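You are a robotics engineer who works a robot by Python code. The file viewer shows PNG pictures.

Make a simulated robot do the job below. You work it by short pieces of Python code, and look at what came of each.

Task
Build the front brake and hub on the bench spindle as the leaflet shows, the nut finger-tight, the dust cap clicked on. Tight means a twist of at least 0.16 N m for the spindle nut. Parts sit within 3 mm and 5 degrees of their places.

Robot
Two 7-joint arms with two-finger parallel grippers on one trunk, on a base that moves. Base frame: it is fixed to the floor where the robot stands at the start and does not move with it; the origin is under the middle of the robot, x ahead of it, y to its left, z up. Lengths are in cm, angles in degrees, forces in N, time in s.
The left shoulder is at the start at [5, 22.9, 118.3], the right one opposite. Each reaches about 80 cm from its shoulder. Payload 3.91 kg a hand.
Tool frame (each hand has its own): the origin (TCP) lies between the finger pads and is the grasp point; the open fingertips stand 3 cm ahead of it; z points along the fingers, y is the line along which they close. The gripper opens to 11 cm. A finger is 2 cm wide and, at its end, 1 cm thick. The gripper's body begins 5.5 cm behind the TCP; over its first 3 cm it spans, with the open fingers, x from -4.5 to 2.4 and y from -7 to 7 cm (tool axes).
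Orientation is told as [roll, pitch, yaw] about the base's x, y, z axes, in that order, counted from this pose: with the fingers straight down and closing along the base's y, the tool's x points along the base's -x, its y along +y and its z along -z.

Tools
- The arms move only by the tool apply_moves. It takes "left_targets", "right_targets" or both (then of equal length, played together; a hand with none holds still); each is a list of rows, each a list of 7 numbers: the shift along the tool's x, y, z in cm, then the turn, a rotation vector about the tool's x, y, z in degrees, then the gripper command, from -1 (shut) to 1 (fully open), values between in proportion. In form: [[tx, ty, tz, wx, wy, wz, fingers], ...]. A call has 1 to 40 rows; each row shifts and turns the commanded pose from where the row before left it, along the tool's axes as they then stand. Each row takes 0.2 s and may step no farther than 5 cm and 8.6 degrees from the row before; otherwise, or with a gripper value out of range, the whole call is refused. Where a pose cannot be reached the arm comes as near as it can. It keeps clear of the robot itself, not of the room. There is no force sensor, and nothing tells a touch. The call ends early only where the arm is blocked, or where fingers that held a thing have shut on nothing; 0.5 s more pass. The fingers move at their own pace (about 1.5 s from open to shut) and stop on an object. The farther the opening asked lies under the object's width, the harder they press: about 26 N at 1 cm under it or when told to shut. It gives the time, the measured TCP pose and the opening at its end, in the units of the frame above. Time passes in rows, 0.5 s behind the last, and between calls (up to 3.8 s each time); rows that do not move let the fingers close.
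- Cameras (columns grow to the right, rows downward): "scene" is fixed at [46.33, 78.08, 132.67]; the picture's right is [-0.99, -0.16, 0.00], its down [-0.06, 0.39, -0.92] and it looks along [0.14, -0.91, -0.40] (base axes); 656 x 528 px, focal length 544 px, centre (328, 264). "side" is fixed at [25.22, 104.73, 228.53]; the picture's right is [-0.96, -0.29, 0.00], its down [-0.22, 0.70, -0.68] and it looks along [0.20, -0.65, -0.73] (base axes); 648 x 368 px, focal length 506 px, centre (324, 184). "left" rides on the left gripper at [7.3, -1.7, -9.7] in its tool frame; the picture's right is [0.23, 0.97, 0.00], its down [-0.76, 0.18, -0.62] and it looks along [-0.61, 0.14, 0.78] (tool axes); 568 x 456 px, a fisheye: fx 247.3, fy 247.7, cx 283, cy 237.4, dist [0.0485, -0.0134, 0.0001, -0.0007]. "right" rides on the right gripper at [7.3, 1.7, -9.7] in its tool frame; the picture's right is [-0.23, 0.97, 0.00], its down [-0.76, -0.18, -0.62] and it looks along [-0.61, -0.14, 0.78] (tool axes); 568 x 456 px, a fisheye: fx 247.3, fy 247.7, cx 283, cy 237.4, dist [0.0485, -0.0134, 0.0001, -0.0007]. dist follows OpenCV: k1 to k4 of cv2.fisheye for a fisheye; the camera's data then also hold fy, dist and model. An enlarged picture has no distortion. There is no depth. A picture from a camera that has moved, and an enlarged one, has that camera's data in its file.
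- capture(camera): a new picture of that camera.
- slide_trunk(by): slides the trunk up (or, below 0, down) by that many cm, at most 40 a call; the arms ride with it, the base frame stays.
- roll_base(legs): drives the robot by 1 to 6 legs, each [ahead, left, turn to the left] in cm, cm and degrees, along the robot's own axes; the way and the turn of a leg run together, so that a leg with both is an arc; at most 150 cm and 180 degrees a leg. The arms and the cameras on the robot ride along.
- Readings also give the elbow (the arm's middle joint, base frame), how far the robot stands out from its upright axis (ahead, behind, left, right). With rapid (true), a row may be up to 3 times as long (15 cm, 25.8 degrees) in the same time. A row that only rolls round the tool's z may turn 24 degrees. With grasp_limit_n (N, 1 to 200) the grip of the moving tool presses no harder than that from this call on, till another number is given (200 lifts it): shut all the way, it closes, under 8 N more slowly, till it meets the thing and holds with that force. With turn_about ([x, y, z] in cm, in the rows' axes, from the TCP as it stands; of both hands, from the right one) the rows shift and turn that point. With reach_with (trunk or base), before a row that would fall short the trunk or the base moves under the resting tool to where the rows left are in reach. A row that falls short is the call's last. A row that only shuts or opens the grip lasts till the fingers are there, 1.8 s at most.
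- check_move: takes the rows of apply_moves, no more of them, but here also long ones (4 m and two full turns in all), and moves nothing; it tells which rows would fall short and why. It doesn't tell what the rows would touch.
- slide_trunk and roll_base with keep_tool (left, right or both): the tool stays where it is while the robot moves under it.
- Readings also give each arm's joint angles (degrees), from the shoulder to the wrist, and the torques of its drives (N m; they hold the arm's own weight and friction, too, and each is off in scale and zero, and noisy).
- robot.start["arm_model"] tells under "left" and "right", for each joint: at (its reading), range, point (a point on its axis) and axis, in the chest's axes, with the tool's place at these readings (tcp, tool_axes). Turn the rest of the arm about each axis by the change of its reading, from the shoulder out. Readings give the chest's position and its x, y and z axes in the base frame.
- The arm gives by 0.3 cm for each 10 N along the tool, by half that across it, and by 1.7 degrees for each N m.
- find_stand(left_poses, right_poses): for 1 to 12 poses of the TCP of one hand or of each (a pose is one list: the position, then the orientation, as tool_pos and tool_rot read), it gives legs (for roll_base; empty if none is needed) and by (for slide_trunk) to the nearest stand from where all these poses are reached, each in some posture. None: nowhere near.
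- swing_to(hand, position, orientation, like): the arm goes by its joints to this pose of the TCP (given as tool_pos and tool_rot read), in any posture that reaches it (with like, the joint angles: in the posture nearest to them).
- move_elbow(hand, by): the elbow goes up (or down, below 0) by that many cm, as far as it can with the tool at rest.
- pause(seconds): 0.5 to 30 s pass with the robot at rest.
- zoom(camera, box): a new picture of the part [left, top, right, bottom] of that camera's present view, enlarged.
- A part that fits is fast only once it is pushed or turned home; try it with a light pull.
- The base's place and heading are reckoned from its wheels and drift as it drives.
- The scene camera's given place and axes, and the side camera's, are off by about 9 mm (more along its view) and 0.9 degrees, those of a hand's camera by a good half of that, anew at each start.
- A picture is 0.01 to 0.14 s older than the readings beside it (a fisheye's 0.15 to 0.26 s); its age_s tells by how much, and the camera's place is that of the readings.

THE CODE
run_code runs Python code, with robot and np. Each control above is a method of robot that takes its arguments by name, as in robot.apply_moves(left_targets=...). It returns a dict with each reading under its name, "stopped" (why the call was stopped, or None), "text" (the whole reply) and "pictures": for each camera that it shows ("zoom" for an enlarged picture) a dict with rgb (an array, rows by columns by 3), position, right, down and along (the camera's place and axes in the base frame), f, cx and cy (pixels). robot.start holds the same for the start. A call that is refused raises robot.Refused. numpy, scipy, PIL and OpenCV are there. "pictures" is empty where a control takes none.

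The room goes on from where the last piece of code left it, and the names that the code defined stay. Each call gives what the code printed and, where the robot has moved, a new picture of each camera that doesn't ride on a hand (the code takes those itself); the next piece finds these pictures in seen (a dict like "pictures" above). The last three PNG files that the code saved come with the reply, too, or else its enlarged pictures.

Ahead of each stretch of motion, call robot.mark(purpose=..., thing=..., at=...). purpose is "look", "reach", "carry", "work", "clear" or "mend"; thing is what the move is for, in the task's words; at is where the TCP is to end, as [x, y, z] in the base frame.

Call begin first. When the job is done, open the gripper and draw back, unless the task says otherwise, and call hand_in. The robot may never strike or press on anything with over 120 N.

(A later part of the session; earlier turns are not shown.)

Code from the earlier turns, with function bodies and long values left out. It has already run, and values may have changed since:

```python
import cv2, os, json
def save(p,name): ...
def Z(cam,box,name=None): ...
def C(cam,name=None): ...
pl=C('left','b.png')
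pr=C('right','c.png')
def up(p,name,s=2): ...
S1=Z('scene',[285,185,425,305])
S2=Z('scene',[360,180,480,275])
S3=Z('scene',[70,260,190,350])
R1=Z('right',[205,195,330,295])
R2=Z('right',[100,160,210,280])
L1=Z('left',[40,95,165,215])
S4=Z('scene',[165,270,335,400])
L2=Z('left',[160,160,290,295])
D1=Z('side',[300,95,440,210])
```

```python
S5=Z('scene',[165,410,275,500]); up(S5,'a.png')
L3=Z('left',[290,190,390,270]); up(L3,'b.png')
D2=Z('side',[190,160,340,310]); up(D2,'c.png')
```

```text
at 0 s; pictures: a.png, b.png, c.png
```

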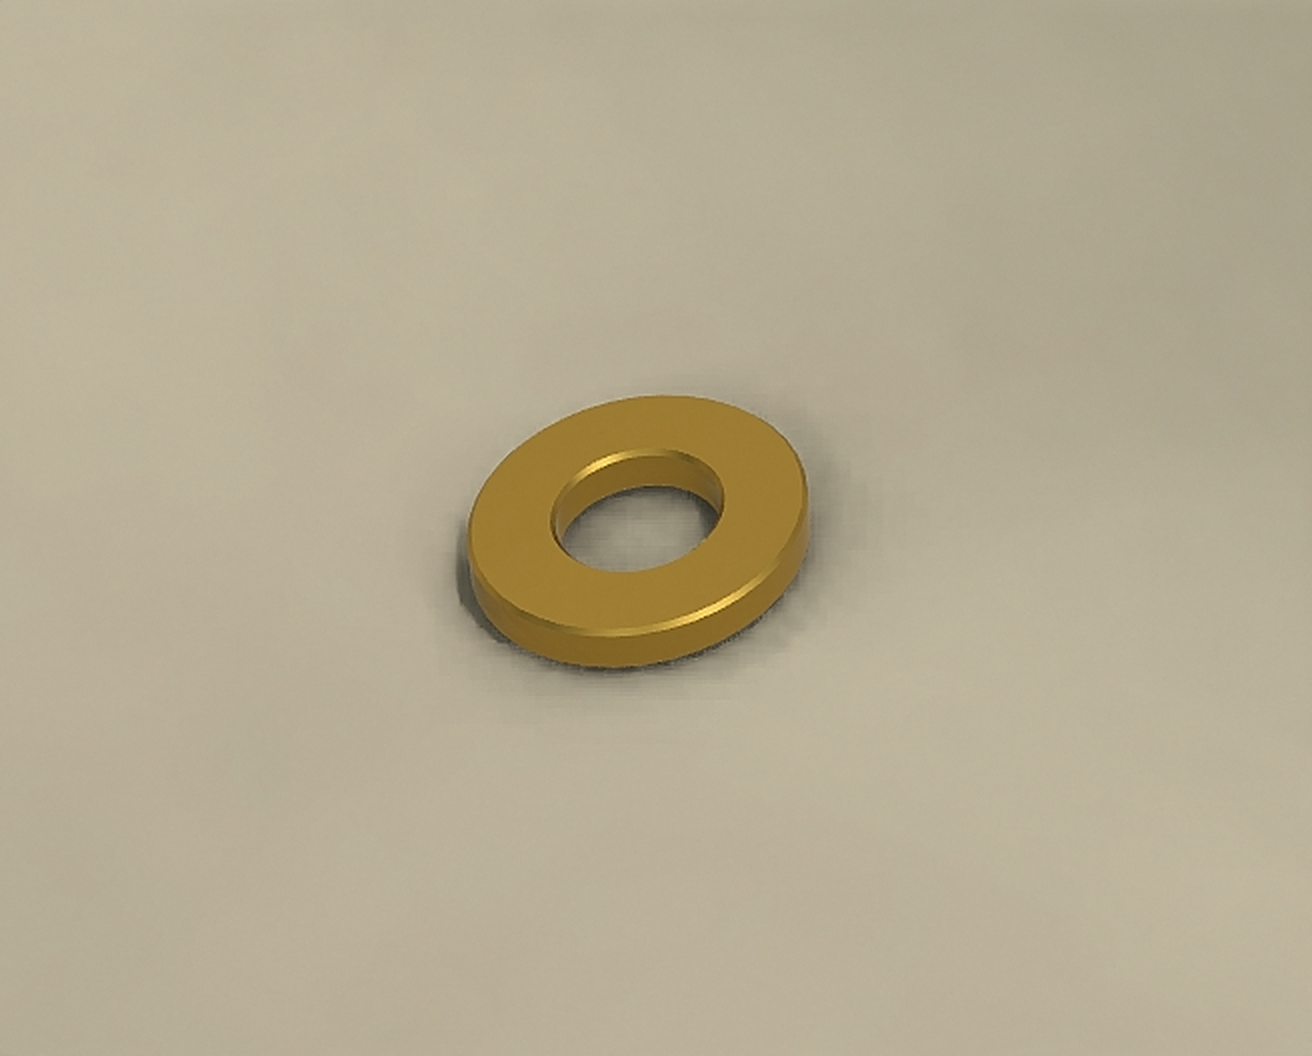

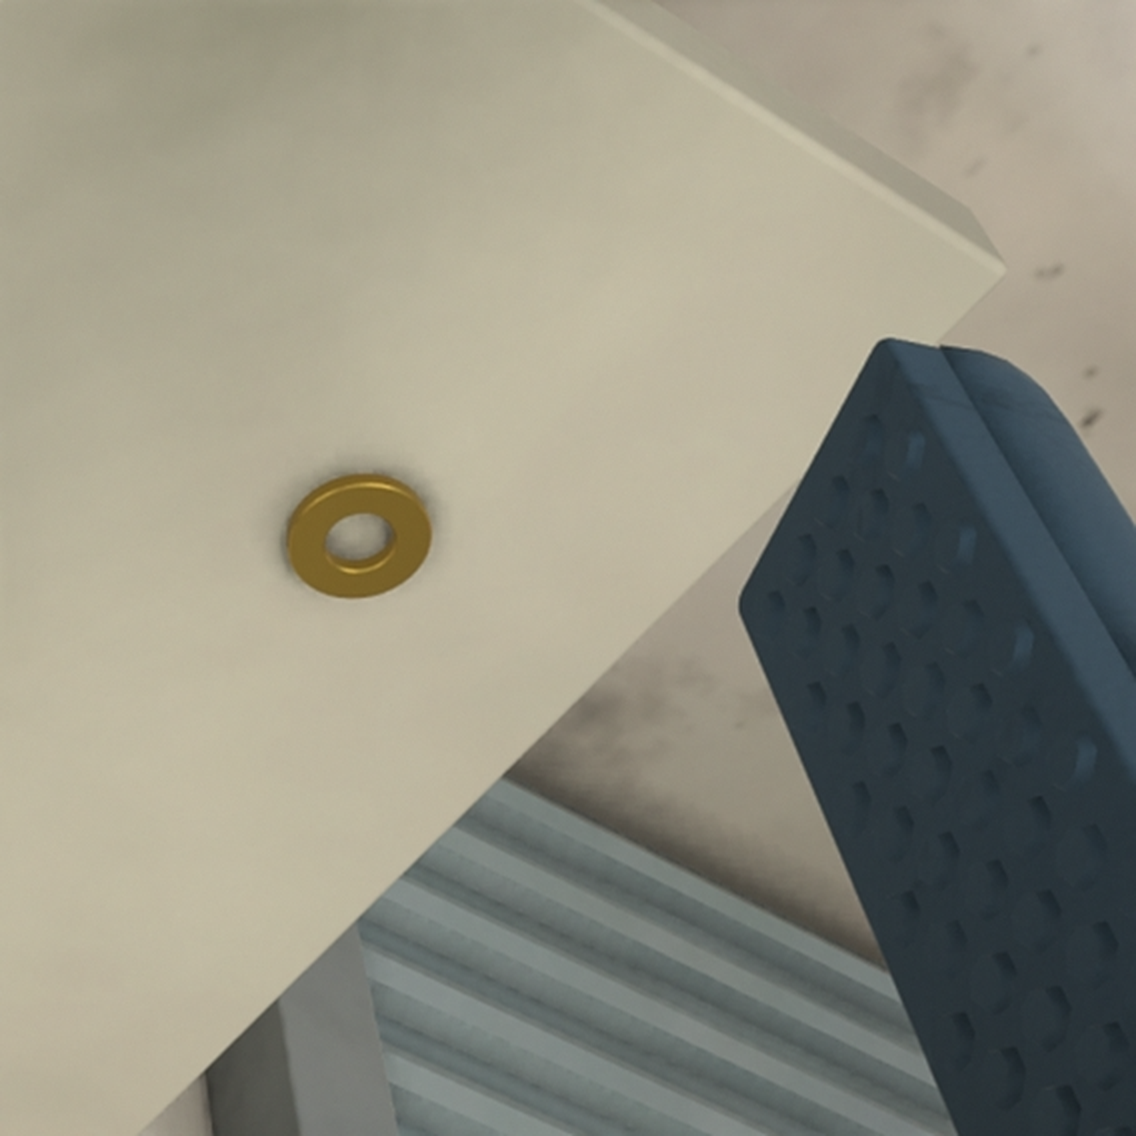

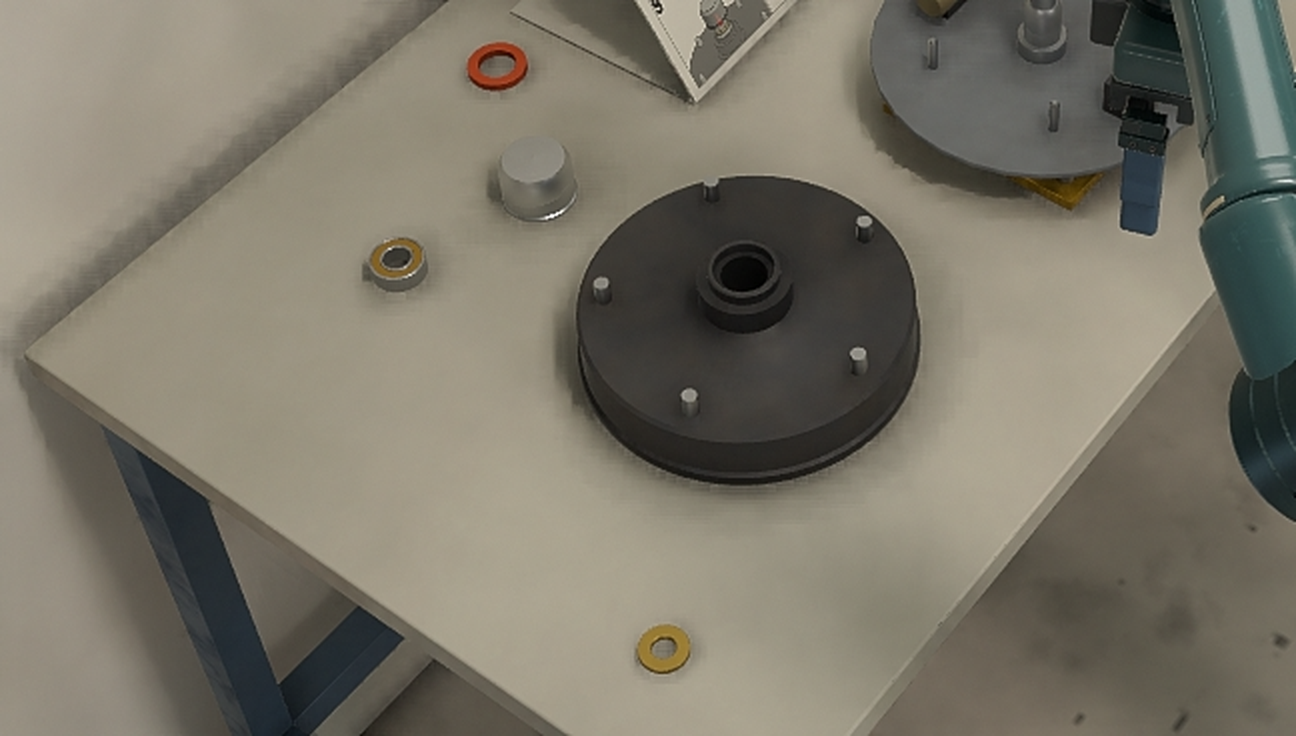

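```python
from scipy.spatial.transform import Rotation as Rot
from scipy.optimize import least_squares
np.set_printoptions(precision=2,suppress=True,linewidth=160)
for p in (S1,S2,S3,S4,S5): p['cam']='scene'
for p in (D1,D2): p['cam']='side'
for p in (L1,L2,L3,pl): p['cam']='left'
for p in (R1,R2,pr): p['cam']='right'
def Z(cam,box,name=None):
    p=robot.zoom(camera=cam,box=[int(round(b)) for b in box])['pictures']['zoom']; p['cam']=cam
    if name: up(p,name)
    return p
def C(cam,name=None):
    p=robot.capture(camera=cam)['pictures'][cam]; p['cam']=cam
    if name: up(p,name)
    return p
CAL={c:np.zeros(6) for c in ('scene','side','left','right')}
def campose(p,cal=None):
    c=(cal or CAL)[p['cam']]
    if 'R0' not in p:
        M=np.array([p['right'],p['down'],p['along']]).T
        U,_,Vt=np.linalg.svd(M); p['R0']=U@Vt
    R=p['R0']
    return np.array(p['position'])+R@c[:3], R@Rot.from_rotvec(np.radians(c[3:])).as_matrix()
def proj(p,X,cal=None):
    o,R=campose(p,cal); v=(np.asarray(X,float)-o)@R
    if p.get('model')=='fisheye':
        r=np.hypot(v[...,0],v[...,1]); th=np.arctan2(r,v[...,2]); k=p['dist']
        td=th*(1+k[0]*th**2+k[1]*th**4+k[2]*th**6+k[3]*th**8)
        return np.stack([p['cx']+p['f']*td*v[...,0]/r,p['cy']+p['fy']*td*v[...,1]/r],-1)
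    return np.stack([p['cx']+p['f']*v[...,0]/v[...,2],p['cy']+p['f']*v[...,1]/v[...,2]],-1)
def ray(p,uv,s=2,cal=None):
    o,R=campose(p,cal); d=R@np.array([(uv[0]/s-p['cx'])/p['f'],(uv[1]/s-p['cy'])/p['f'],1]); return o,d/np.linalg.norm(d)
def onz(p,uv,z,s=2):
    o,d=ray(p,uv,s); return o+d*(z-o[2])/d[2]
def tri(obs):
    A=np.zeros((3,3));b=np.zeros(3)
    for p,uv in obs:
        o,d=ray(p,uv); M=np.eye(3)-np.outer(d,d); A+=M;b+=M@o
    return np.linalg.solve(A,b)
OBS={
'pA':[(S1,(573,338)),(R1,(331,839)),(L1,(506,771))],
'pB':[(S1,(315,509)),(R1,(796,866)),(L1,(845,914)),(D1,(347,467))],
'pC':[(S1,(991,411)),(R1,(324,541)),(L1,(482,526))],
'pD':[(S1,(765,597)),(R1,(849,576)),(L1,(872,716)),(D1,(506,549))],
'top':[(S1,(671,102)),(L1,(511,825)),(D1,(495,333))],
's1':[(S4,(526,117)),(L2,(273,729)),(D2,(711,184))],
's2':[(S4,(1036,160)),(L2,(278,410)),(D2,(864,222))],
's3':[(S4,(1081,426)),(L2,(716,388)),(D2,(858,354))],
's4':[(S4,(484,560)),(L2,(897,700)),(D2,(689,395))],
's5':[(S4,(159,335)),(L2,(628,874)),(D2,(601,284))],
'washer':[(S5,(638,511)),(L3,(359,543)),(D2,(664,647))],
'cap':[(S3,(955,349)),(L2,(289,970)),(D2,(534,156))],
'nut':[(S2,(1131,609)),(R2,(536,309)),(D1,(947,338))],
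'bin':[(S2,(1086,755)),(R2,(880,290))],
'h1a':[(S2,(801,465)),(R2,(493,575)),(D1,(855,244))],
'h2a':[(S2,(346,298)),(R2,(413,891)),(D1,(724,107))],
'h1b':[(S2,(536,590)),(L1,(89,293))],
'seal':[(S3,(825,223)),(D2,(497,63))],
'bout':[(S3,(268,755)),(D2,(397,257))],
'corner':[(S1,(853,966)),(L1,(1026,628)),(R1,(927,315))],
}
def BA(OBS,verbose=True):
    names=list(OBS); cams=list(CAL)
    x0=np.concatenate([CAL[c] for c in cams]+[tri(OBS[n]) for n in names])
    def res(x,det=False):
        cal={c:x[6*i:6*i+6] for i,c in enumerate(cams)}; out=[];D={}
        for c in cams:
            s=(0.55,0.55) if c in('scene','side') else (0.3,0.3)
            out+=list(cal[c][:3]/s[0])+list(cal[c][3:]/s[1])
        for i,n in enumerate(names):
            X=x[24+3*i:27+3*i];D[n]=[]
            for p,uv in OBS[n]:
                e=proj(p,X,cal)*2-np.array(uv); out+=list(e/1.5); D[n].append(np.round(e,1).tolist())
        return D if det else np.array(out)
    s=least_squares(res,x0,loss='soft_l1',f_scale=2)
    for i,c in enumerate(cams): CAL[c]=s.x[6*i:6*i+6]
    P={n:s.x[24+3*i:27+3*i] for i,n in enumerate(names)}
    if verbose:
        print(CAL); D=res(s.x,True)
        for n in names: print(n,P[n],D[n])
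    return P
P=BA(OBS)
```

```text
{'scene': array([ 0.59,  0.32,  0.75,  0.1 ,  0.12, -0.28]), 'side': array([-0.31,  0.21, -0.31, -0.01,  0.35,  0.03]), 'left': array([ 0.14, -0.17,  0.01, -0.01,  0.46,  0.2 ]), 'right': array([-0.02,  0.41, -0.05, -0.52,  0.1 ,  0.27])}
pA [ 59.71 -35.71  92.9 ] [[0.5, 0.1], [-0.3, 0.1], [0.3, 0.8]]
pB [ 64.02 -23.01  92.84] [[-0.3, -0.2], [0.0, -0.2], [-0.1, -0.1], [0.2, 0.3]]
pC [ 49.08 -32.11  92.9 ] [[0.7, -0.1], [-0.6, 0.2], [0.7, 0.7]]
pD [ 53.39 -19.37  92.86] [[-0.0, -0.2], [-0.1, -0.1], [0.3, -0.3], [-0.3, -0.2]]
top [ 56.57 -27.5  101.53] [[0.1, 0.1], [-0.8, 0.6], [-0.3, 1.8]]
s1 [75.75 -5.57 91.35] [[-0.4, -0.2], [0.7, -0.9], [0.1, -2.4]]
s2 [63.8  -5.15 91.43] [[-0.6, -0.5], [0.5, -1.2], [-0.3, -0.7]]
s3 [60.48  6.36 91.35] [[-0.5, -0.4], [0.3, -0.9], [-0.0, -0.2]]
s4 [70.42 13.08 91.28] [[0.8, 0.7], [-0.6, 2.1], [0.0, 0.5]]
s5 [79.85  5.71 91.28] [[0.5, 0.7], [-0.2, 1.4], [0.4, -0.4]]
washer [66.92 28.37 84.61] [[-0.3, -0.3], [0.2, -0.9], [-0.4, 0.8]]
cap [90.57 -6.25 88.47] [[0.2, -0.1], [-0.3, -0.0], [-1.0, 1.1]]
nut [ 32.45 -52.1   85.97] [[0.3, 0.3], [0.2, 0.3], [0.2, -0.8]]
bin [ 34.09 -42.08  86.25] [[-0.2, -0.1], [0.0, -0.3]]
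h1a [ 39.75 -58.17  86.93] [[-0.1, -0.1], [0.1, -0.2], [0.0, -0.2]]
h2a [ 51.   -69.43  86.98] [[-0.2, -0.0], [0.0, 0.0], [0.5, 0.1]]
h1b [ 45.74 -48.79  86.81] [[-1.0, -0.6], [0.7, -2.3]]
seal [ 98.91 -17.55  85.03] [[-0.1, 0.0], [0.5, -0.1]]
bout [97.61  3.7  85.62] [[-0.0, 0.0], [0.1, -0.0]]
corner [ 50.91 -16.28  85.57] [[1.1, 1.2], [-3.8, 2.5], [0.7, 0.4]]
at 0 s; pictures: none, as the robot has not moved
```

```python
D3=Z('side',[330,60,648,368],'a.png')
S0=C('scene','b.png'); D0=C('side')
R0_=C('right','c.png')
a=np.radians(-18.7); U=np.array([np.cos(a),np.sin(a),0]); V=np.array([-np.sin(a),np.cos(a),0]); O=np.array([56.55,-27.55,0])
def T(X): X=np.asarray(X)-O; return np.array([X@U,X@V,X[2]])
print('near-left corner',T(onz(L3,(1005,270),84.3)))
print('far-left corner',T(onz(D2,(25,353),84.3)))
print('near-right',T(onz(D1,(1264,122),84.6)))
print('edge',T(onz(R2,(0,30),84.6)),T(onz(R2,(1130,108),84.6)))
print('leaflet low corners',T(tri([(S1,(314,322)),(L1,(247,822)),(D1,(405,173))])),T(tri([(S4,(456,120)),(D2,(696,98))])))
print('leaflet top',T(tri([(S0,(304,298)),(D0,(474,230))])),T(tri([(S0,(528,237)),(D0,(606,122))])))
for n in P: print(n,T(P[n]))
print(T([0,0,0]))
```

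```text
near-left corner [-21.71  64.21  84.3 ]
far-left corner [45.41 64.47 84.3 ]
near-right [-21.82 -64.72  84.6 ]
edge [-21.23 -43.62  84.6 ] [-21.89 -13.86  84.6 ]
leaflet low corners [ 23.14 -24.64  85.24] [21.91 16.34 84.46]
leaflet top [ 36.76  17.1  110.42] [ 37.69 -23.79 111.05]
pA [ 5.6  -6.71 92.9 ]
pB [ 5.62  6.7  92.84]
pC [-5.61 -6.71 92.9 ]
pD [-5.62  6.73 92.86]
top [ -0.     0.05 101.53]
s1 [11.14 26.98 91.35]
s2 [-0.32 23.54 91.43]
s3 [-7.15 33.38 91.35]
s4 [ 0.12 42.93 91.28]
s5 [11.41 38.97 91.28]
washer [-8.11 56.29 84.61]
cap [25.39 31.08 88.47]
nut [-14.96 -30.98  85.97]
bin [-16.62 -20.97  86.25]
h1a [ -6.1  -34.39  86.93]
h2a [  8.17 -41.45  86.98]
h1b [ -3.43 -23.58  86.81]
seal [36.92 23.05 85.03]
bout [28.88 42.77 85.62]
corner [-8.95  8.86 85.57]
[-62.4    7.96   0.  ]
at 0 s; pictures: a.png, b.png, c.png
```

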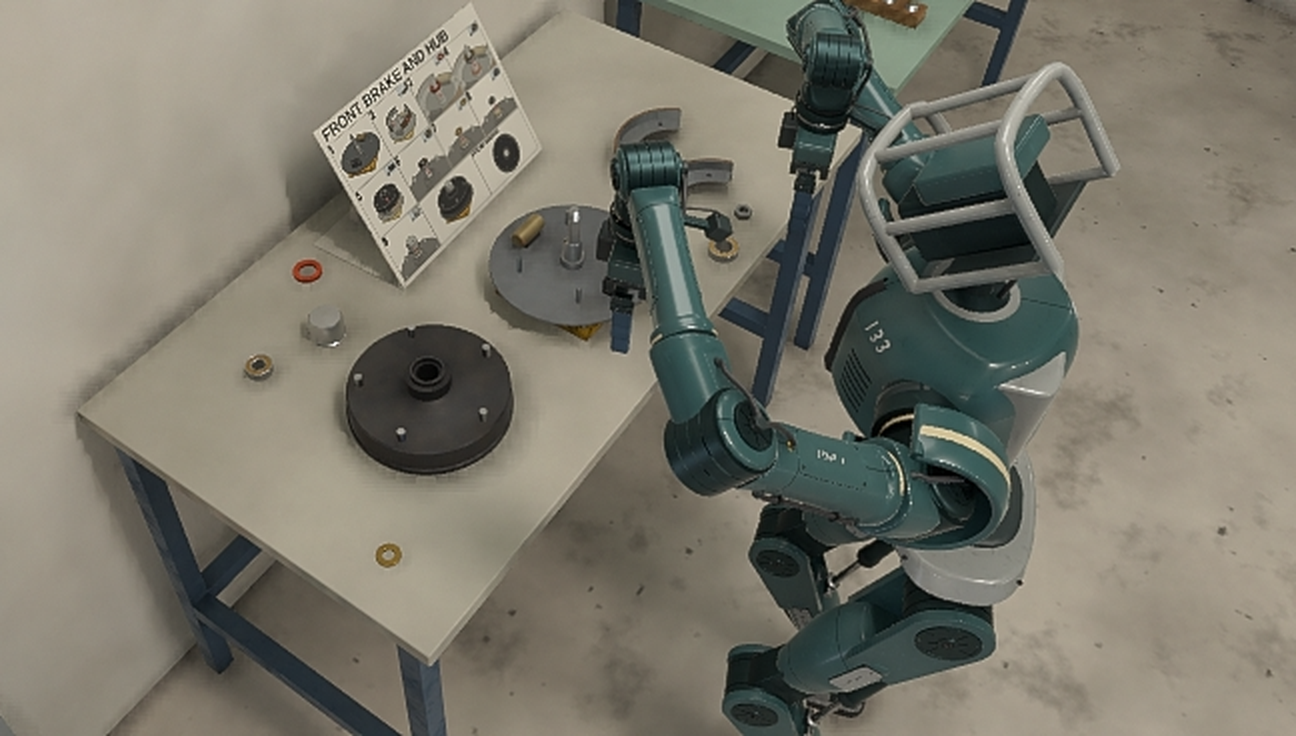

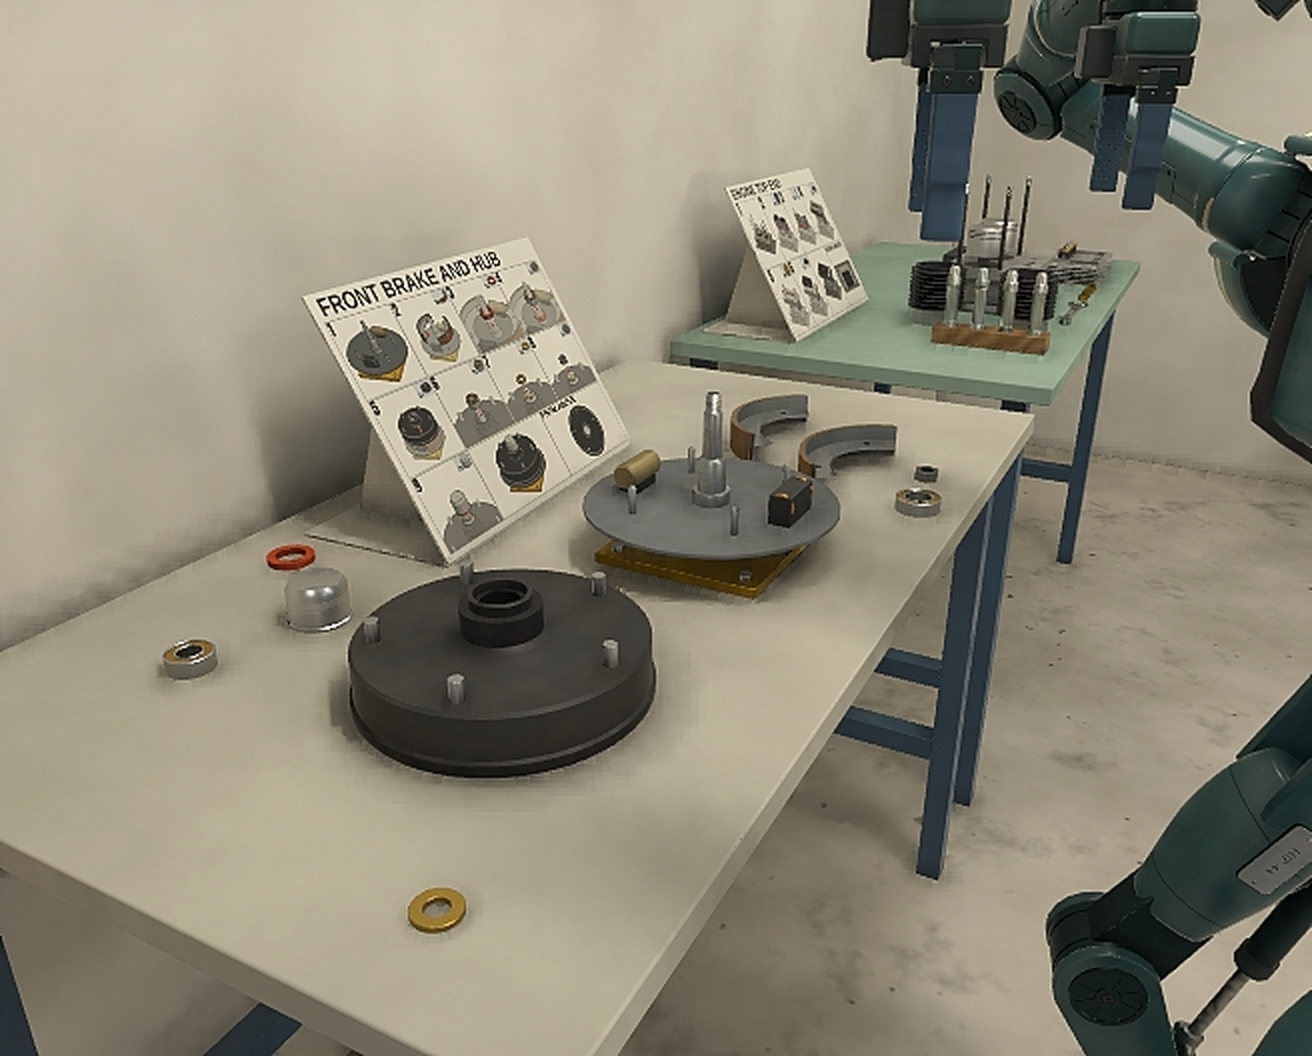

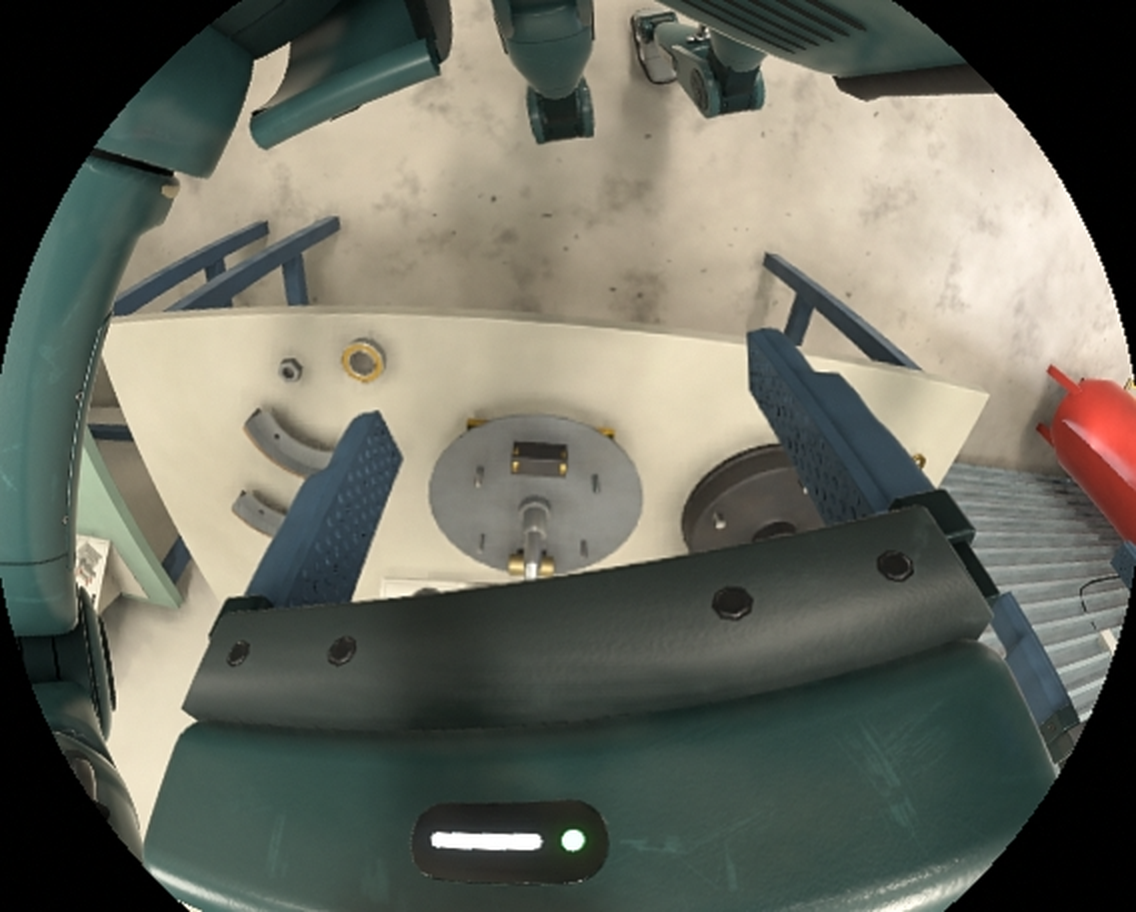

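```python
def onplane(p,uv,X0,n,s=2):
    o,d=ray(p,uv,s); n=np.asarray(n,float); return o+d*((np.asarray(X0)-o)@n)/(d@n)
for nm,p,uv,y in [('chest low',S0,(1250,420),8),('chest low2',S0,(1310,462),8),('knee',S0,(1108,1000),18),('kneefront',S0,(1046,920),10),('thigh',S0,(1240,750),12),('thighR',S0,(1310,660),-12),('hip',D3,(947,645),20),('knee',D3,(755,718),18),('pelvis front',D3,(900,548),14),('pelvis low',D3,(915,590),14)]:
    print(nm,onplane(p,uv,[0,y,0],[0,1,0]))
print('knee',tri([(S0,(1108,1000)),(D3,(755,718))]))
Z('side',[400,180,580,368],'a.png')
Z('right',[150,0,420,110],'b.png')
Z('scene',[430,0,620,130],'c.png')
print(robot.find_stand(left_poses=[[98.9,-17.5,87.6,0,0,-18.7]]))
print(robot.find_stand(left_poses=[[98.9,-17.5,87.6,0,-35,-18.7]]))
print(robot.find_stand(left_poses=[[97.6,3.7,87.6,0,0,-18.7]]))
```

```text
chest low [ 19.58   8.   111.85]
chest low2 [ 15.55   8.   109.35]
knee [23.88 18.   73.59]
kneefront [26.53 10.   72.8 ]
thigh [17.05 12.   90.53]
thighR [  2.8  -12.    84.96]
hip [-6.32 20.   84.97]
knee [12.95 18.   45.58]
pelvis front [ 2.36 14.   94.81]
pelvis low [-1.55 14.   86.23]
knee [21.43 31.31 82.05]
{'stopped': None, 'text': 'legs: [[22.5, 7.5, 0.0], [0.0, 0.0, -90.0]]\nby: -10.0', 'legs': [[22.5, 7.5, 0.0], [0.0, 0.0, -90.0]], 'by': -10.0, 'pictures': {}}
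{'stopped': None, 'text': 'legs: [[22.5, 7.5, 0.0], [0.0, 0.0, -90.0]]\nby: 0.0', 'legs': [[22.5, 7.5, 0.0], [0.0, 0.0, -90.0]], 'by': 0.0, 'pictures': {}}
{'stopped': None, 'text': 'legs: [[22.5, 7.5, 0.0], [0.0, 0.0, -60.0]]\nby: -10.0', 'legs': [[22.5, 7.5, 0.0], [0.0, 0.0, -60.0]], 'by': -10.0, 'pictures': {}}
at 0 s; pictures: scene, side, a.png, b.png, c.png
```

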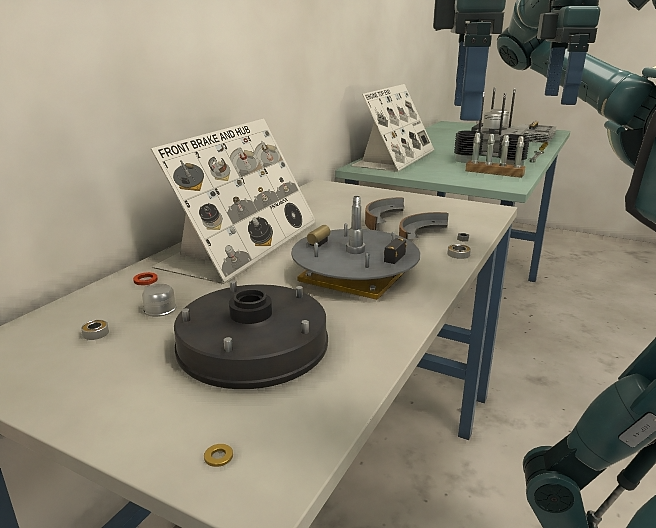

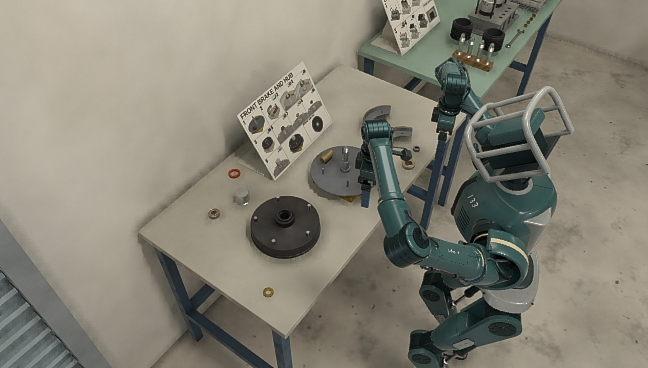

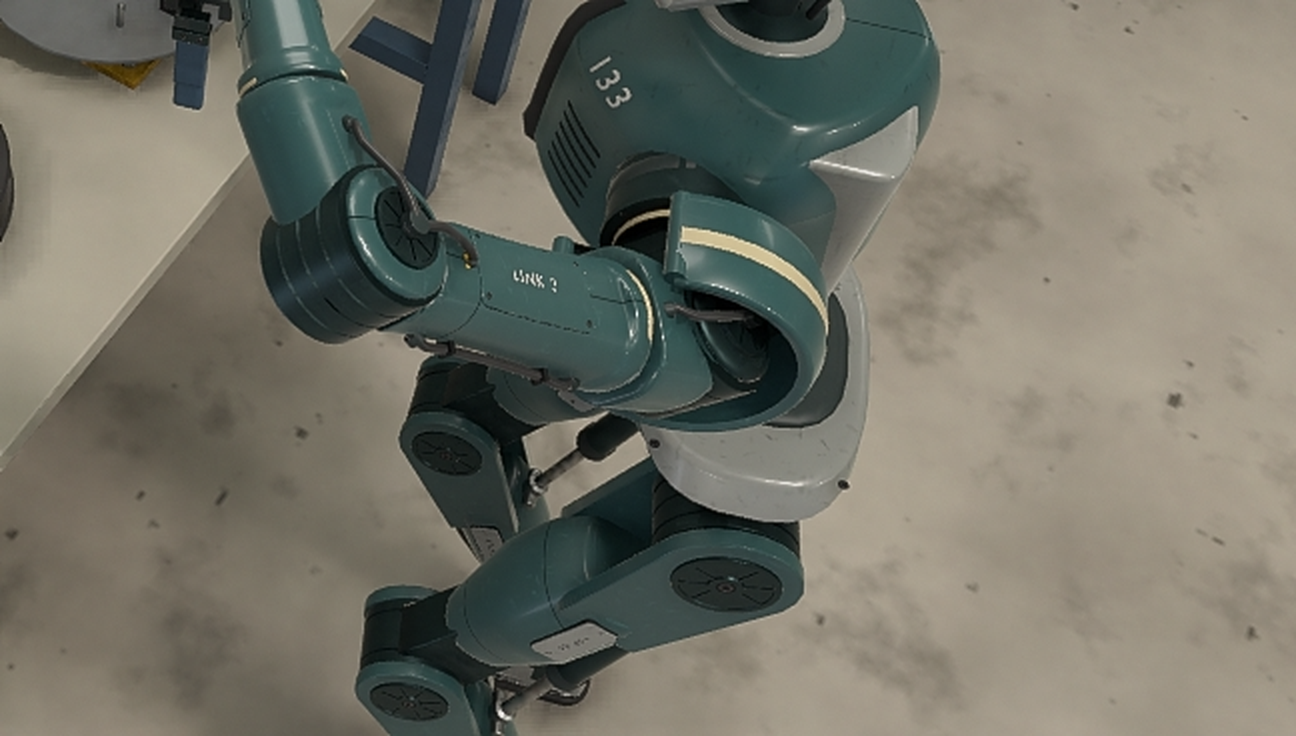

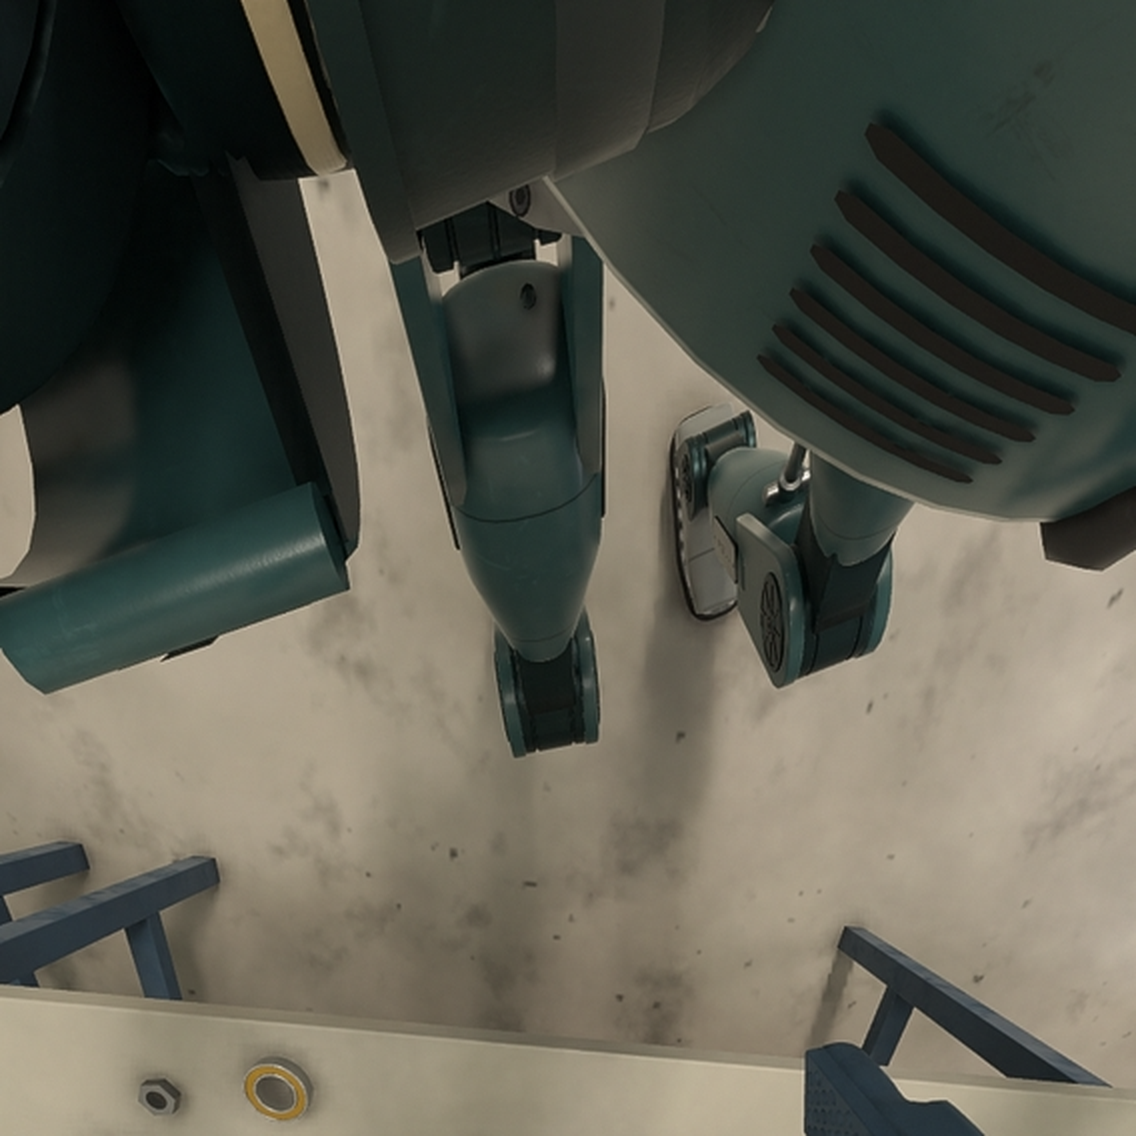

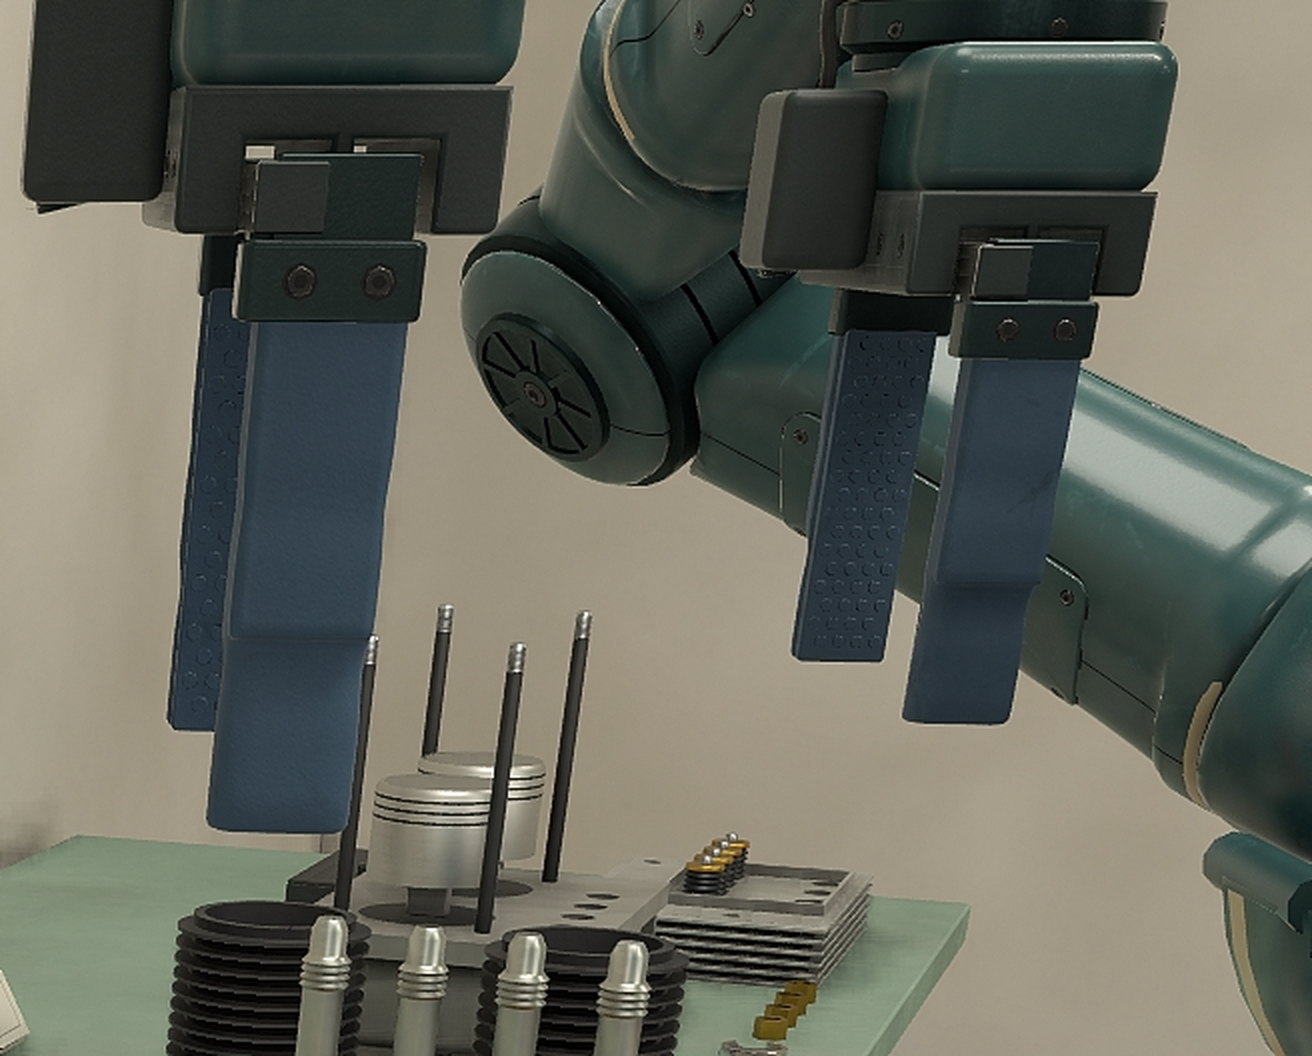

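```python
def sil(p,c,uv):
    o,d=ray(p,uv); c=np.array([c[0],c[1]]); t=((c-o[:2])@d[:2])/(d[:2]@d[:2]); X=o+t*d
    return np.array([np.cross(d[:2]/np.linalg.norm(d[:2]),X[:2]-c),X[2]])
def prof(p,c,l,r,nm=''):
    a_,b_=sil(p,c,l),sil(p,c,r); print(nm,'dia %.2f off %.2f z %.2f'%(abs(a_[0]-b_[0]),(a_[0]+b_[0])/2,(a_[1]+b_[1])/2))
c=(P['pA']+P['pB']+P['pC']+P['pD'])/4
import warnings; warnings.filterwarnings('ignore')
for nm,l,r in [('top',(645,102),(697,102)),('thr',(637,117),(706,117)),('threnD',(636,180),(705,180)),('sh',(627,192),(712,192)),('sh end',(625,383),(709,383)),('big',(602,405),(727,405)),('collar',(581,525),(745,525)),('plate',(580,577),(744,577))]: prof(S1,c,l,r,nm)
prof(S1,P['pD'],(746,615),(784,615),'pin');prof(S1,P['pD'],(744,721),(780,721),'pin base');prof(S1,P['pD'],(757,597),(774,597),'pin tip')
prof(S2,P['bin'],(959,757),(1212,768),'bin top');prof(S2,P['bin'],(955,812),(1207,826),'bin bot');prof(S2,P['bin'],(1012,752),(1160,760),'bin bore')
prof(S3,P['bout'],(123,783),(414,733),'bout top');prof(S3,P['bout'],(137,870),(426,815),'bout bot');prof(S3,P['bout'],(196,768),(339,742),'bout bore')
prof(S3,P['seal'],(691,243),(957,205),'seal top');prof(S3,P['seal'],(695,279),(960,240),'seal bot');prof(S3,P['seal'],(739,236),(910,211),'seal bore')
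prof(S3,P['cap'],(804,378),(1105,338),'cap top');prof(S3,P['cap'],(788,415),(1136,370),'cap sh');prof(S3,P['cap'],(804,580),(1161,530),'cap rim');prof(S3,P['cap'],(806,598),(1162,548),'cap bot')
prof(S5,P['washer'],(468,540),(808,490),'w top');prof(S5,P['washer'],(474,578),(810,525),'w bot');prof(S5,P['washer'],(556,528),(722,503),'w bore')
dc=np.mean([P['s%d'%i] for i in range(1,6)],0); print(dc)
for nm,l,r in [('nose top',(529,240),(783,228)),('nose bot',(532,275),(784,268)),('bore',(547,232),(763,222)),('bore2',(575,265),(740,255)),('hub top',(493,290),(824,265)),('hub bot',(502,380),(827,358)),('drum top',(69,470),(1245,390)),('rim',(74,620),(1258,550))]: prof(S4,dc,l,r,nm)
z=P['nut'][2]
hx=[onz(R2,uv,z) for uv in [(490,267),(545,264),(589,307),(583,351),(529,353),(483,312)]]
print(np.array([T(h) for h in hx])); prof(S2,P['nut'],(1095,608),(1169,611),'nut bore')
print('nut h',sil(S2,onz(S2,(1121,631),z),(1118,682)))
# shoes
for nm,ob in [('rim top in',[(S2,(969,371)),(R2,(322,519))]),('rim bot',[(S2,(954,531)),(R2,(396,451))]),('web corner',[(S2,(952,487)),(R2,(453,476))]),('rim2 top',[(S2,(482,203)),(R2,(252,877))]),('rim2 bot',[(S2,(473,352)),(R2,(320,800))])]: print(nm,T(tri(ob)))
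prof(S2,P['h1a'],(781,465),(822,466),'hole')
print('lining',[T(onz(R2,uv,88.7)) for uv in [(308,533),(400,632),(500,698),(638,752)]])
print('inner',[T(onz(R2,uv,88.7)) for uv in [(322,519),(410,615),(505,680),(655,741)]])
print('web in',[T(onz(R2,uv,86.9)) for uv in [(453,476),(560,578),(660,627),(765,645)]])
```

```text
top dia 1.18 off 0.03 z 101.52
thr dia 1.57 off 0.01 z 101.17
threnD dia 1.58 off -0.01 z 99.68
sh dia 1.95 off 0.00 z 99.39
sh end dia 1.96 off -0.06 z 94.76
big dia 2.91 off -0.01 z 94.22
collar dia 3.86 off -0.05 z 91.22
plate dia 3.88 off -0.06 z 89.90
pin dia 0.83 off -0.02 z 92.43
pin base dia 0.79 off -0.03 z 89.91
pin tip dia 0.37 off -0.01 z 92.86
bin top dia 5.17 off 0.00 z 86.10
bin bot dia 5.17 off -0.03 z 84.82
bin bore dia 3.03 off -0.00 z 86.23
bout top dia 4.21 off -0.02 z 85.60
bout bot dia 4.22 off 0.02 z 84.09
bout bore dia 2.07 off 0.00 z 85.63
seal top dia 4.81 off 0.00 z 85.04
seal bot dia 4.81 off 0.03 z 84.30
seal bore dia 3.10 off 0.00 z 85.03
cap top dia 4.85 off 0.01 z 88.33
cap sh dia 5.62 off -0.04 z 87.69
cap rim dia 5.84 off -0.03 z 84.62
cap bot dia 5.83 off -0.01 z 84.28
w top dia 3.47 off -0.01 z 84.60
w bot dia 3.44 off -0.01 z 84.12
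w bore dia 1.70 off -0.01 z 84.56
[70.06  2.89 91.34]
nose top dia 5.18 off -0.00 z 93.08
nose bot dia 5.16 off 0.00 z 92.21
bore dia 4.41 off 0.01 z 93.23
bore2 dia 3.38 off 0.00 z 92.45
hub top dia 6.80 off -0.01 z 92.11
hub bot dia 6.74 off -0.03 z 89.96
drum top dia 24.25 off -0.03 z 89.49
rim dia 24.80 off -0.04 z 85.84
[[-16.17 -31.89  85.97]
 [-16.41 -30.32  85.97]
 [-15.17 -29.46  85.97]
 [-13.72 -30.02  85.97]
 [-13.51 -31.6   85.97]
 [-14.73 -32.52  85.97]]
nut bore dia 1.62 off -0.02 z 85.97
nut h [-0.06 84.76]
rim top in [ -9.1  -37.37  88.86]
rim bot [ -9.08 -37.37  84.88]
web corner [ -9.71 -34.43  86.98]
rim2 top [  5.94 -45.    88.91]
rim2 bot [  5.93 -44.97  84.92]
hole dia 0.95 off -0.01 z 86.92
lining [array([ -8.45, -38.09,  88.7 ]), array([ -4.98, -36.64,  88.7 ]), array([ -2.6 , -34.39,  88.7 ]), array([ -0.72, -30.65,  88.7 ])]
inner [array([ -9. , -37.5,  88.7]), array([ -5.66, -36.11,  88.7 ]), array([ -3.35, -34.01,  88.7 ]), array([ -1.24, -29.98,  88.7 ])]
web in [array([ -9.65, -34.49,  86.9 ]), array([ -6.14, -32.38,  86.9 ]), array([ -4.49, -29.76,  86.9 ]), array([ -4.07, -26.6 ,  86.9 ])]
at 0 s; pictures: none, as the robot has not moved
```

```python
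def mosaic(ps,name,s=1,cols=None):
    ims=[p['rgb'] if isinstance(p,dict) else p for p in ps]
    cols=cols or len(ims); h=max(i.shape[0] for i in ims); w=max(i.shape[1] for i in ims)
    M=np.zeros((h*((len(ims)+cols-1)//cols),w*cols,3),np.uint8)
    for k,i in enumerate(ims): M[k//cols*h:k//cols*h+i.shape[0],k%cols*w:k%cols*w+i.shape[1]]=i
    up(M,name,s)
FR1=Z('right',[145,180,235,270]);FR2=Z('right',[345,140,435,230]);FL1=Z('left',[130,145,220,235]);FL2=Z('left',[330,185,420,275])
mosaic([FR1,FR2,FL1,FL2],'a.png',1,2)
SF=Z('scene',[445,45,590,130],'b.png')
```

```text
at 0 s; pictures: a.png, b.png
```

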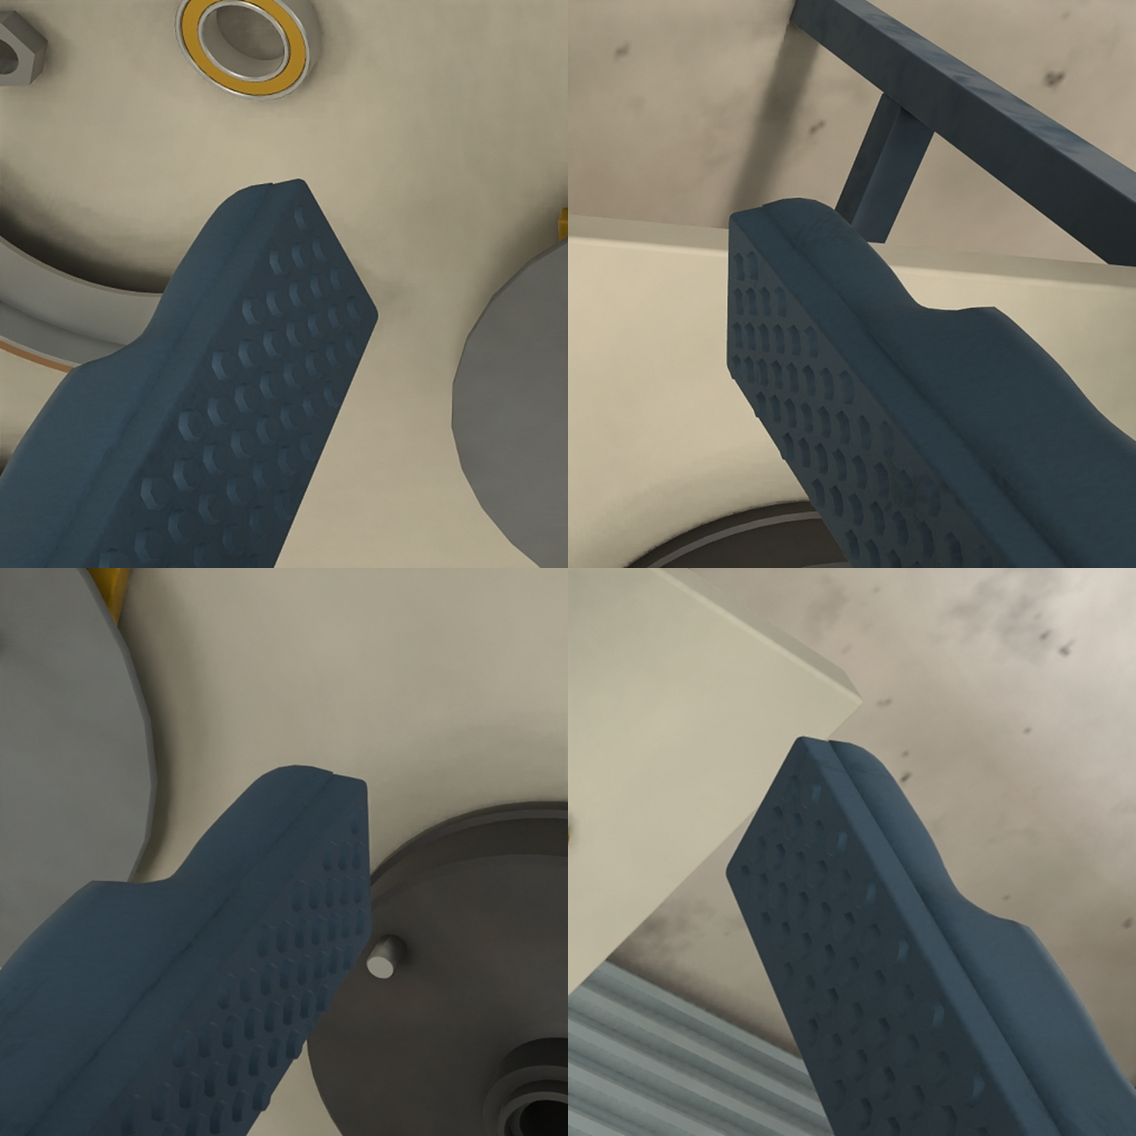

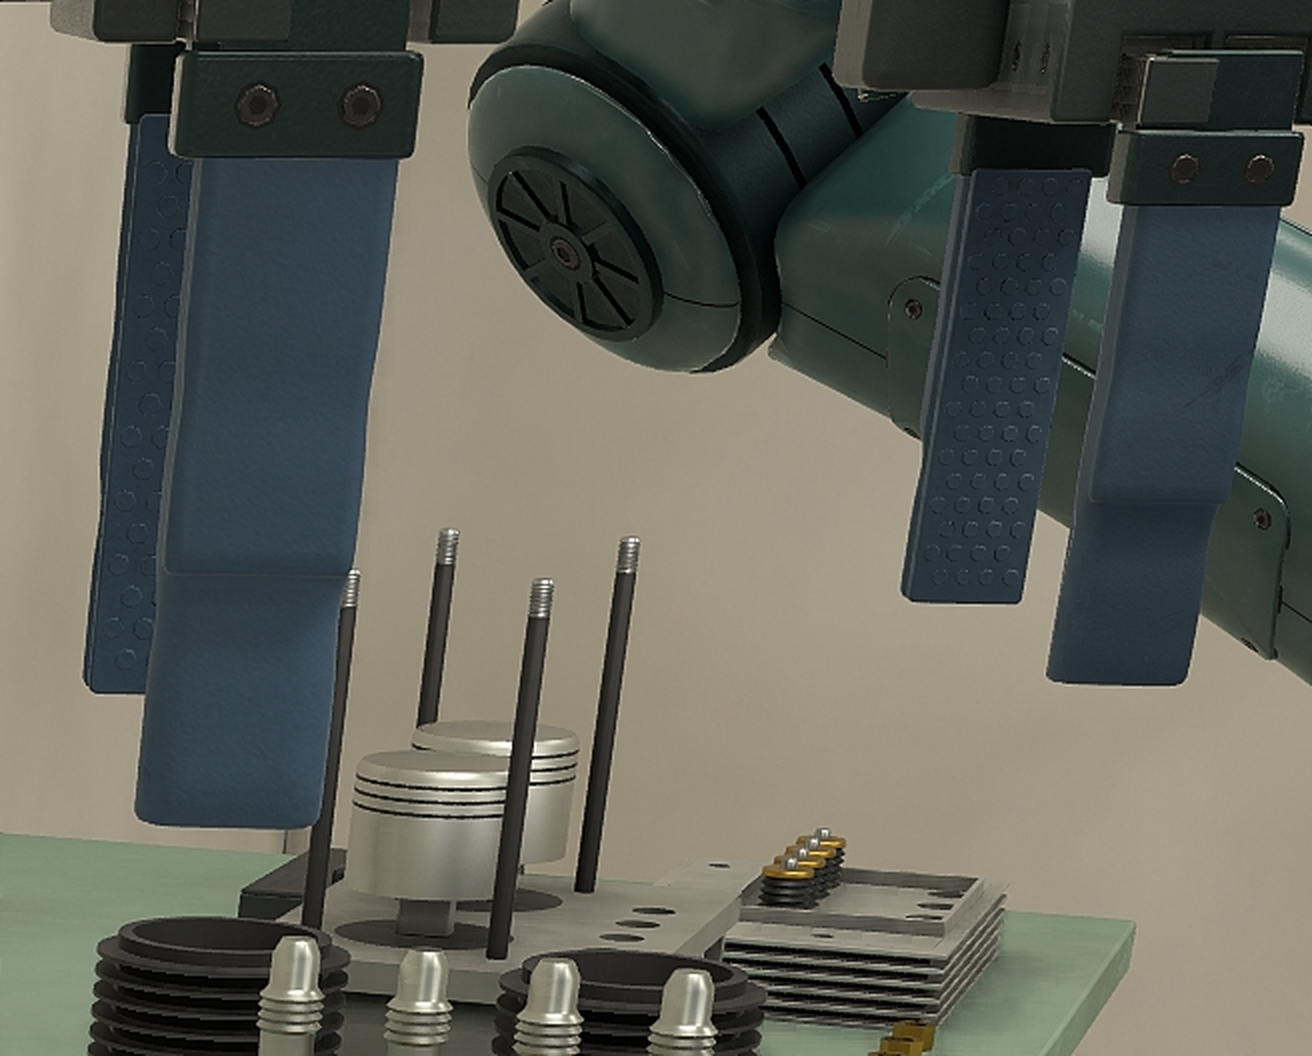

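```python
RT0=np.diag([-1.,1,-1])
def rpy2R(r): return Rot.from_euler('xyz',r,degrees=True).as_matrix()@RT0
def R2rpy(R): return Rot.from_matrix(R@RT0.T).as_euler('xyz',degrees=True)
def Rz(a): return Rot.from_euler('z',a,degrees=True).as_matrix()
st=robot.start
MOUNT={}
for h,p in (('left',L1),('right',R1)):
    R=rpy2R(st[h+'_tool_rot']); t=np.array(st[h+'_tool_pos'])
    print(h,np.round(R.T@(p['position']-t),3).tolist(),np.round(R.T@p['R0'],4).T.tolist())
print(st['left_tool_pos'],st['left_tool_rot'],type(st['left_tool_pos']))
print(robot.capture(camera='left')['text'])
AM=st['arm_model']
def fk(h,q,full=False):
    m=AM[h]; R=np.eye(3); t=np.zeros(3); pts=[];ax=[]
    for i in range(7):
        p=np.array(m['point'][i]); a=np.array(m['axis'][i]); a=a/np.linalg.norm(a)
        pts.append(R@p+t); ax.append(R@a)
        Ri=cv2.Rodrigues(a*np.radians(q[i]-m['at'][i]))[0]
        t=t+R@(p-Ri@p); R=R@Ri
    X=R@np.array(m['tcp'])+t; Rt=R@np.array(m['tool_axes']).T
    return (X,Rt,np.array(pts),np.array(ax)) if full else (X,Rt)
for h in AM: 
    o=fk(h,np.zeros(7),True); print(o[0],o[1],o[2])
DB=Z('side',[400,180,580,368]); RB=Z('right',[150,0,420,110])
print('R knee inner',tri([(S0,(1108,1000)),(DB,(447,452))]))
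LB=Z('left',[150,0,400,70],'a.png')
SB=Z('scene',[500,300,656,528],'b.png')
SC=Z('scene',[520,0,656,260],'c.png')
```

```text
left [7.203, -1.767, -9.63] [[0.2264, 0.974, 0.0018], [-0.761, 0.178, -0.6238], [-0.6079, 0.1399, 0.7816]]
right [7.493, 1.81, -9.743] [[-0.2273, 0.9738, -0.0001], [-0.7627, -0.1781, -0.6218], [-0.6056, -0.1412, 0.7832]]
[40.25, 10.81, 126.34] [0.0, 0.0, 0.1] <class 'list'>
taken
[  5.    22.88 -79.99] [[-1. -0. -0.]
 [-0.  1. -0.]
 [ 0. -0. -1.]] [[  5.    16.46   0.  ]
 [  5.    22.9    0.  ]
 [  5.    22.9   -9.3 ]
 [  7.01  22.89 -31.  ]
 [  5.    22.9  -40.59]
 [  5.    22.89 -60.99]
 [  5.    22.88 -66.49]]
[  5.   -22.91 -79.99] [[-1. -0.  0.]
 [-0.  1. -0.]
 [-0. -0. -1.]] [[  5.   -16.46   0.  ]
 [  5.   -22.9    0.  ]
 [  5.   -22.9   -9.3 ]
 [  7.   -22.9  -31.  ]
 [  5.   -22.9  -40.6 ]
 [  5.   -22.9  -60.99]
 [  5.   -22.91 -66.49]]
R knee inner [13.66 -9.99 46.16]
at 0 s; pictures: a.png, b.png, c.png
```

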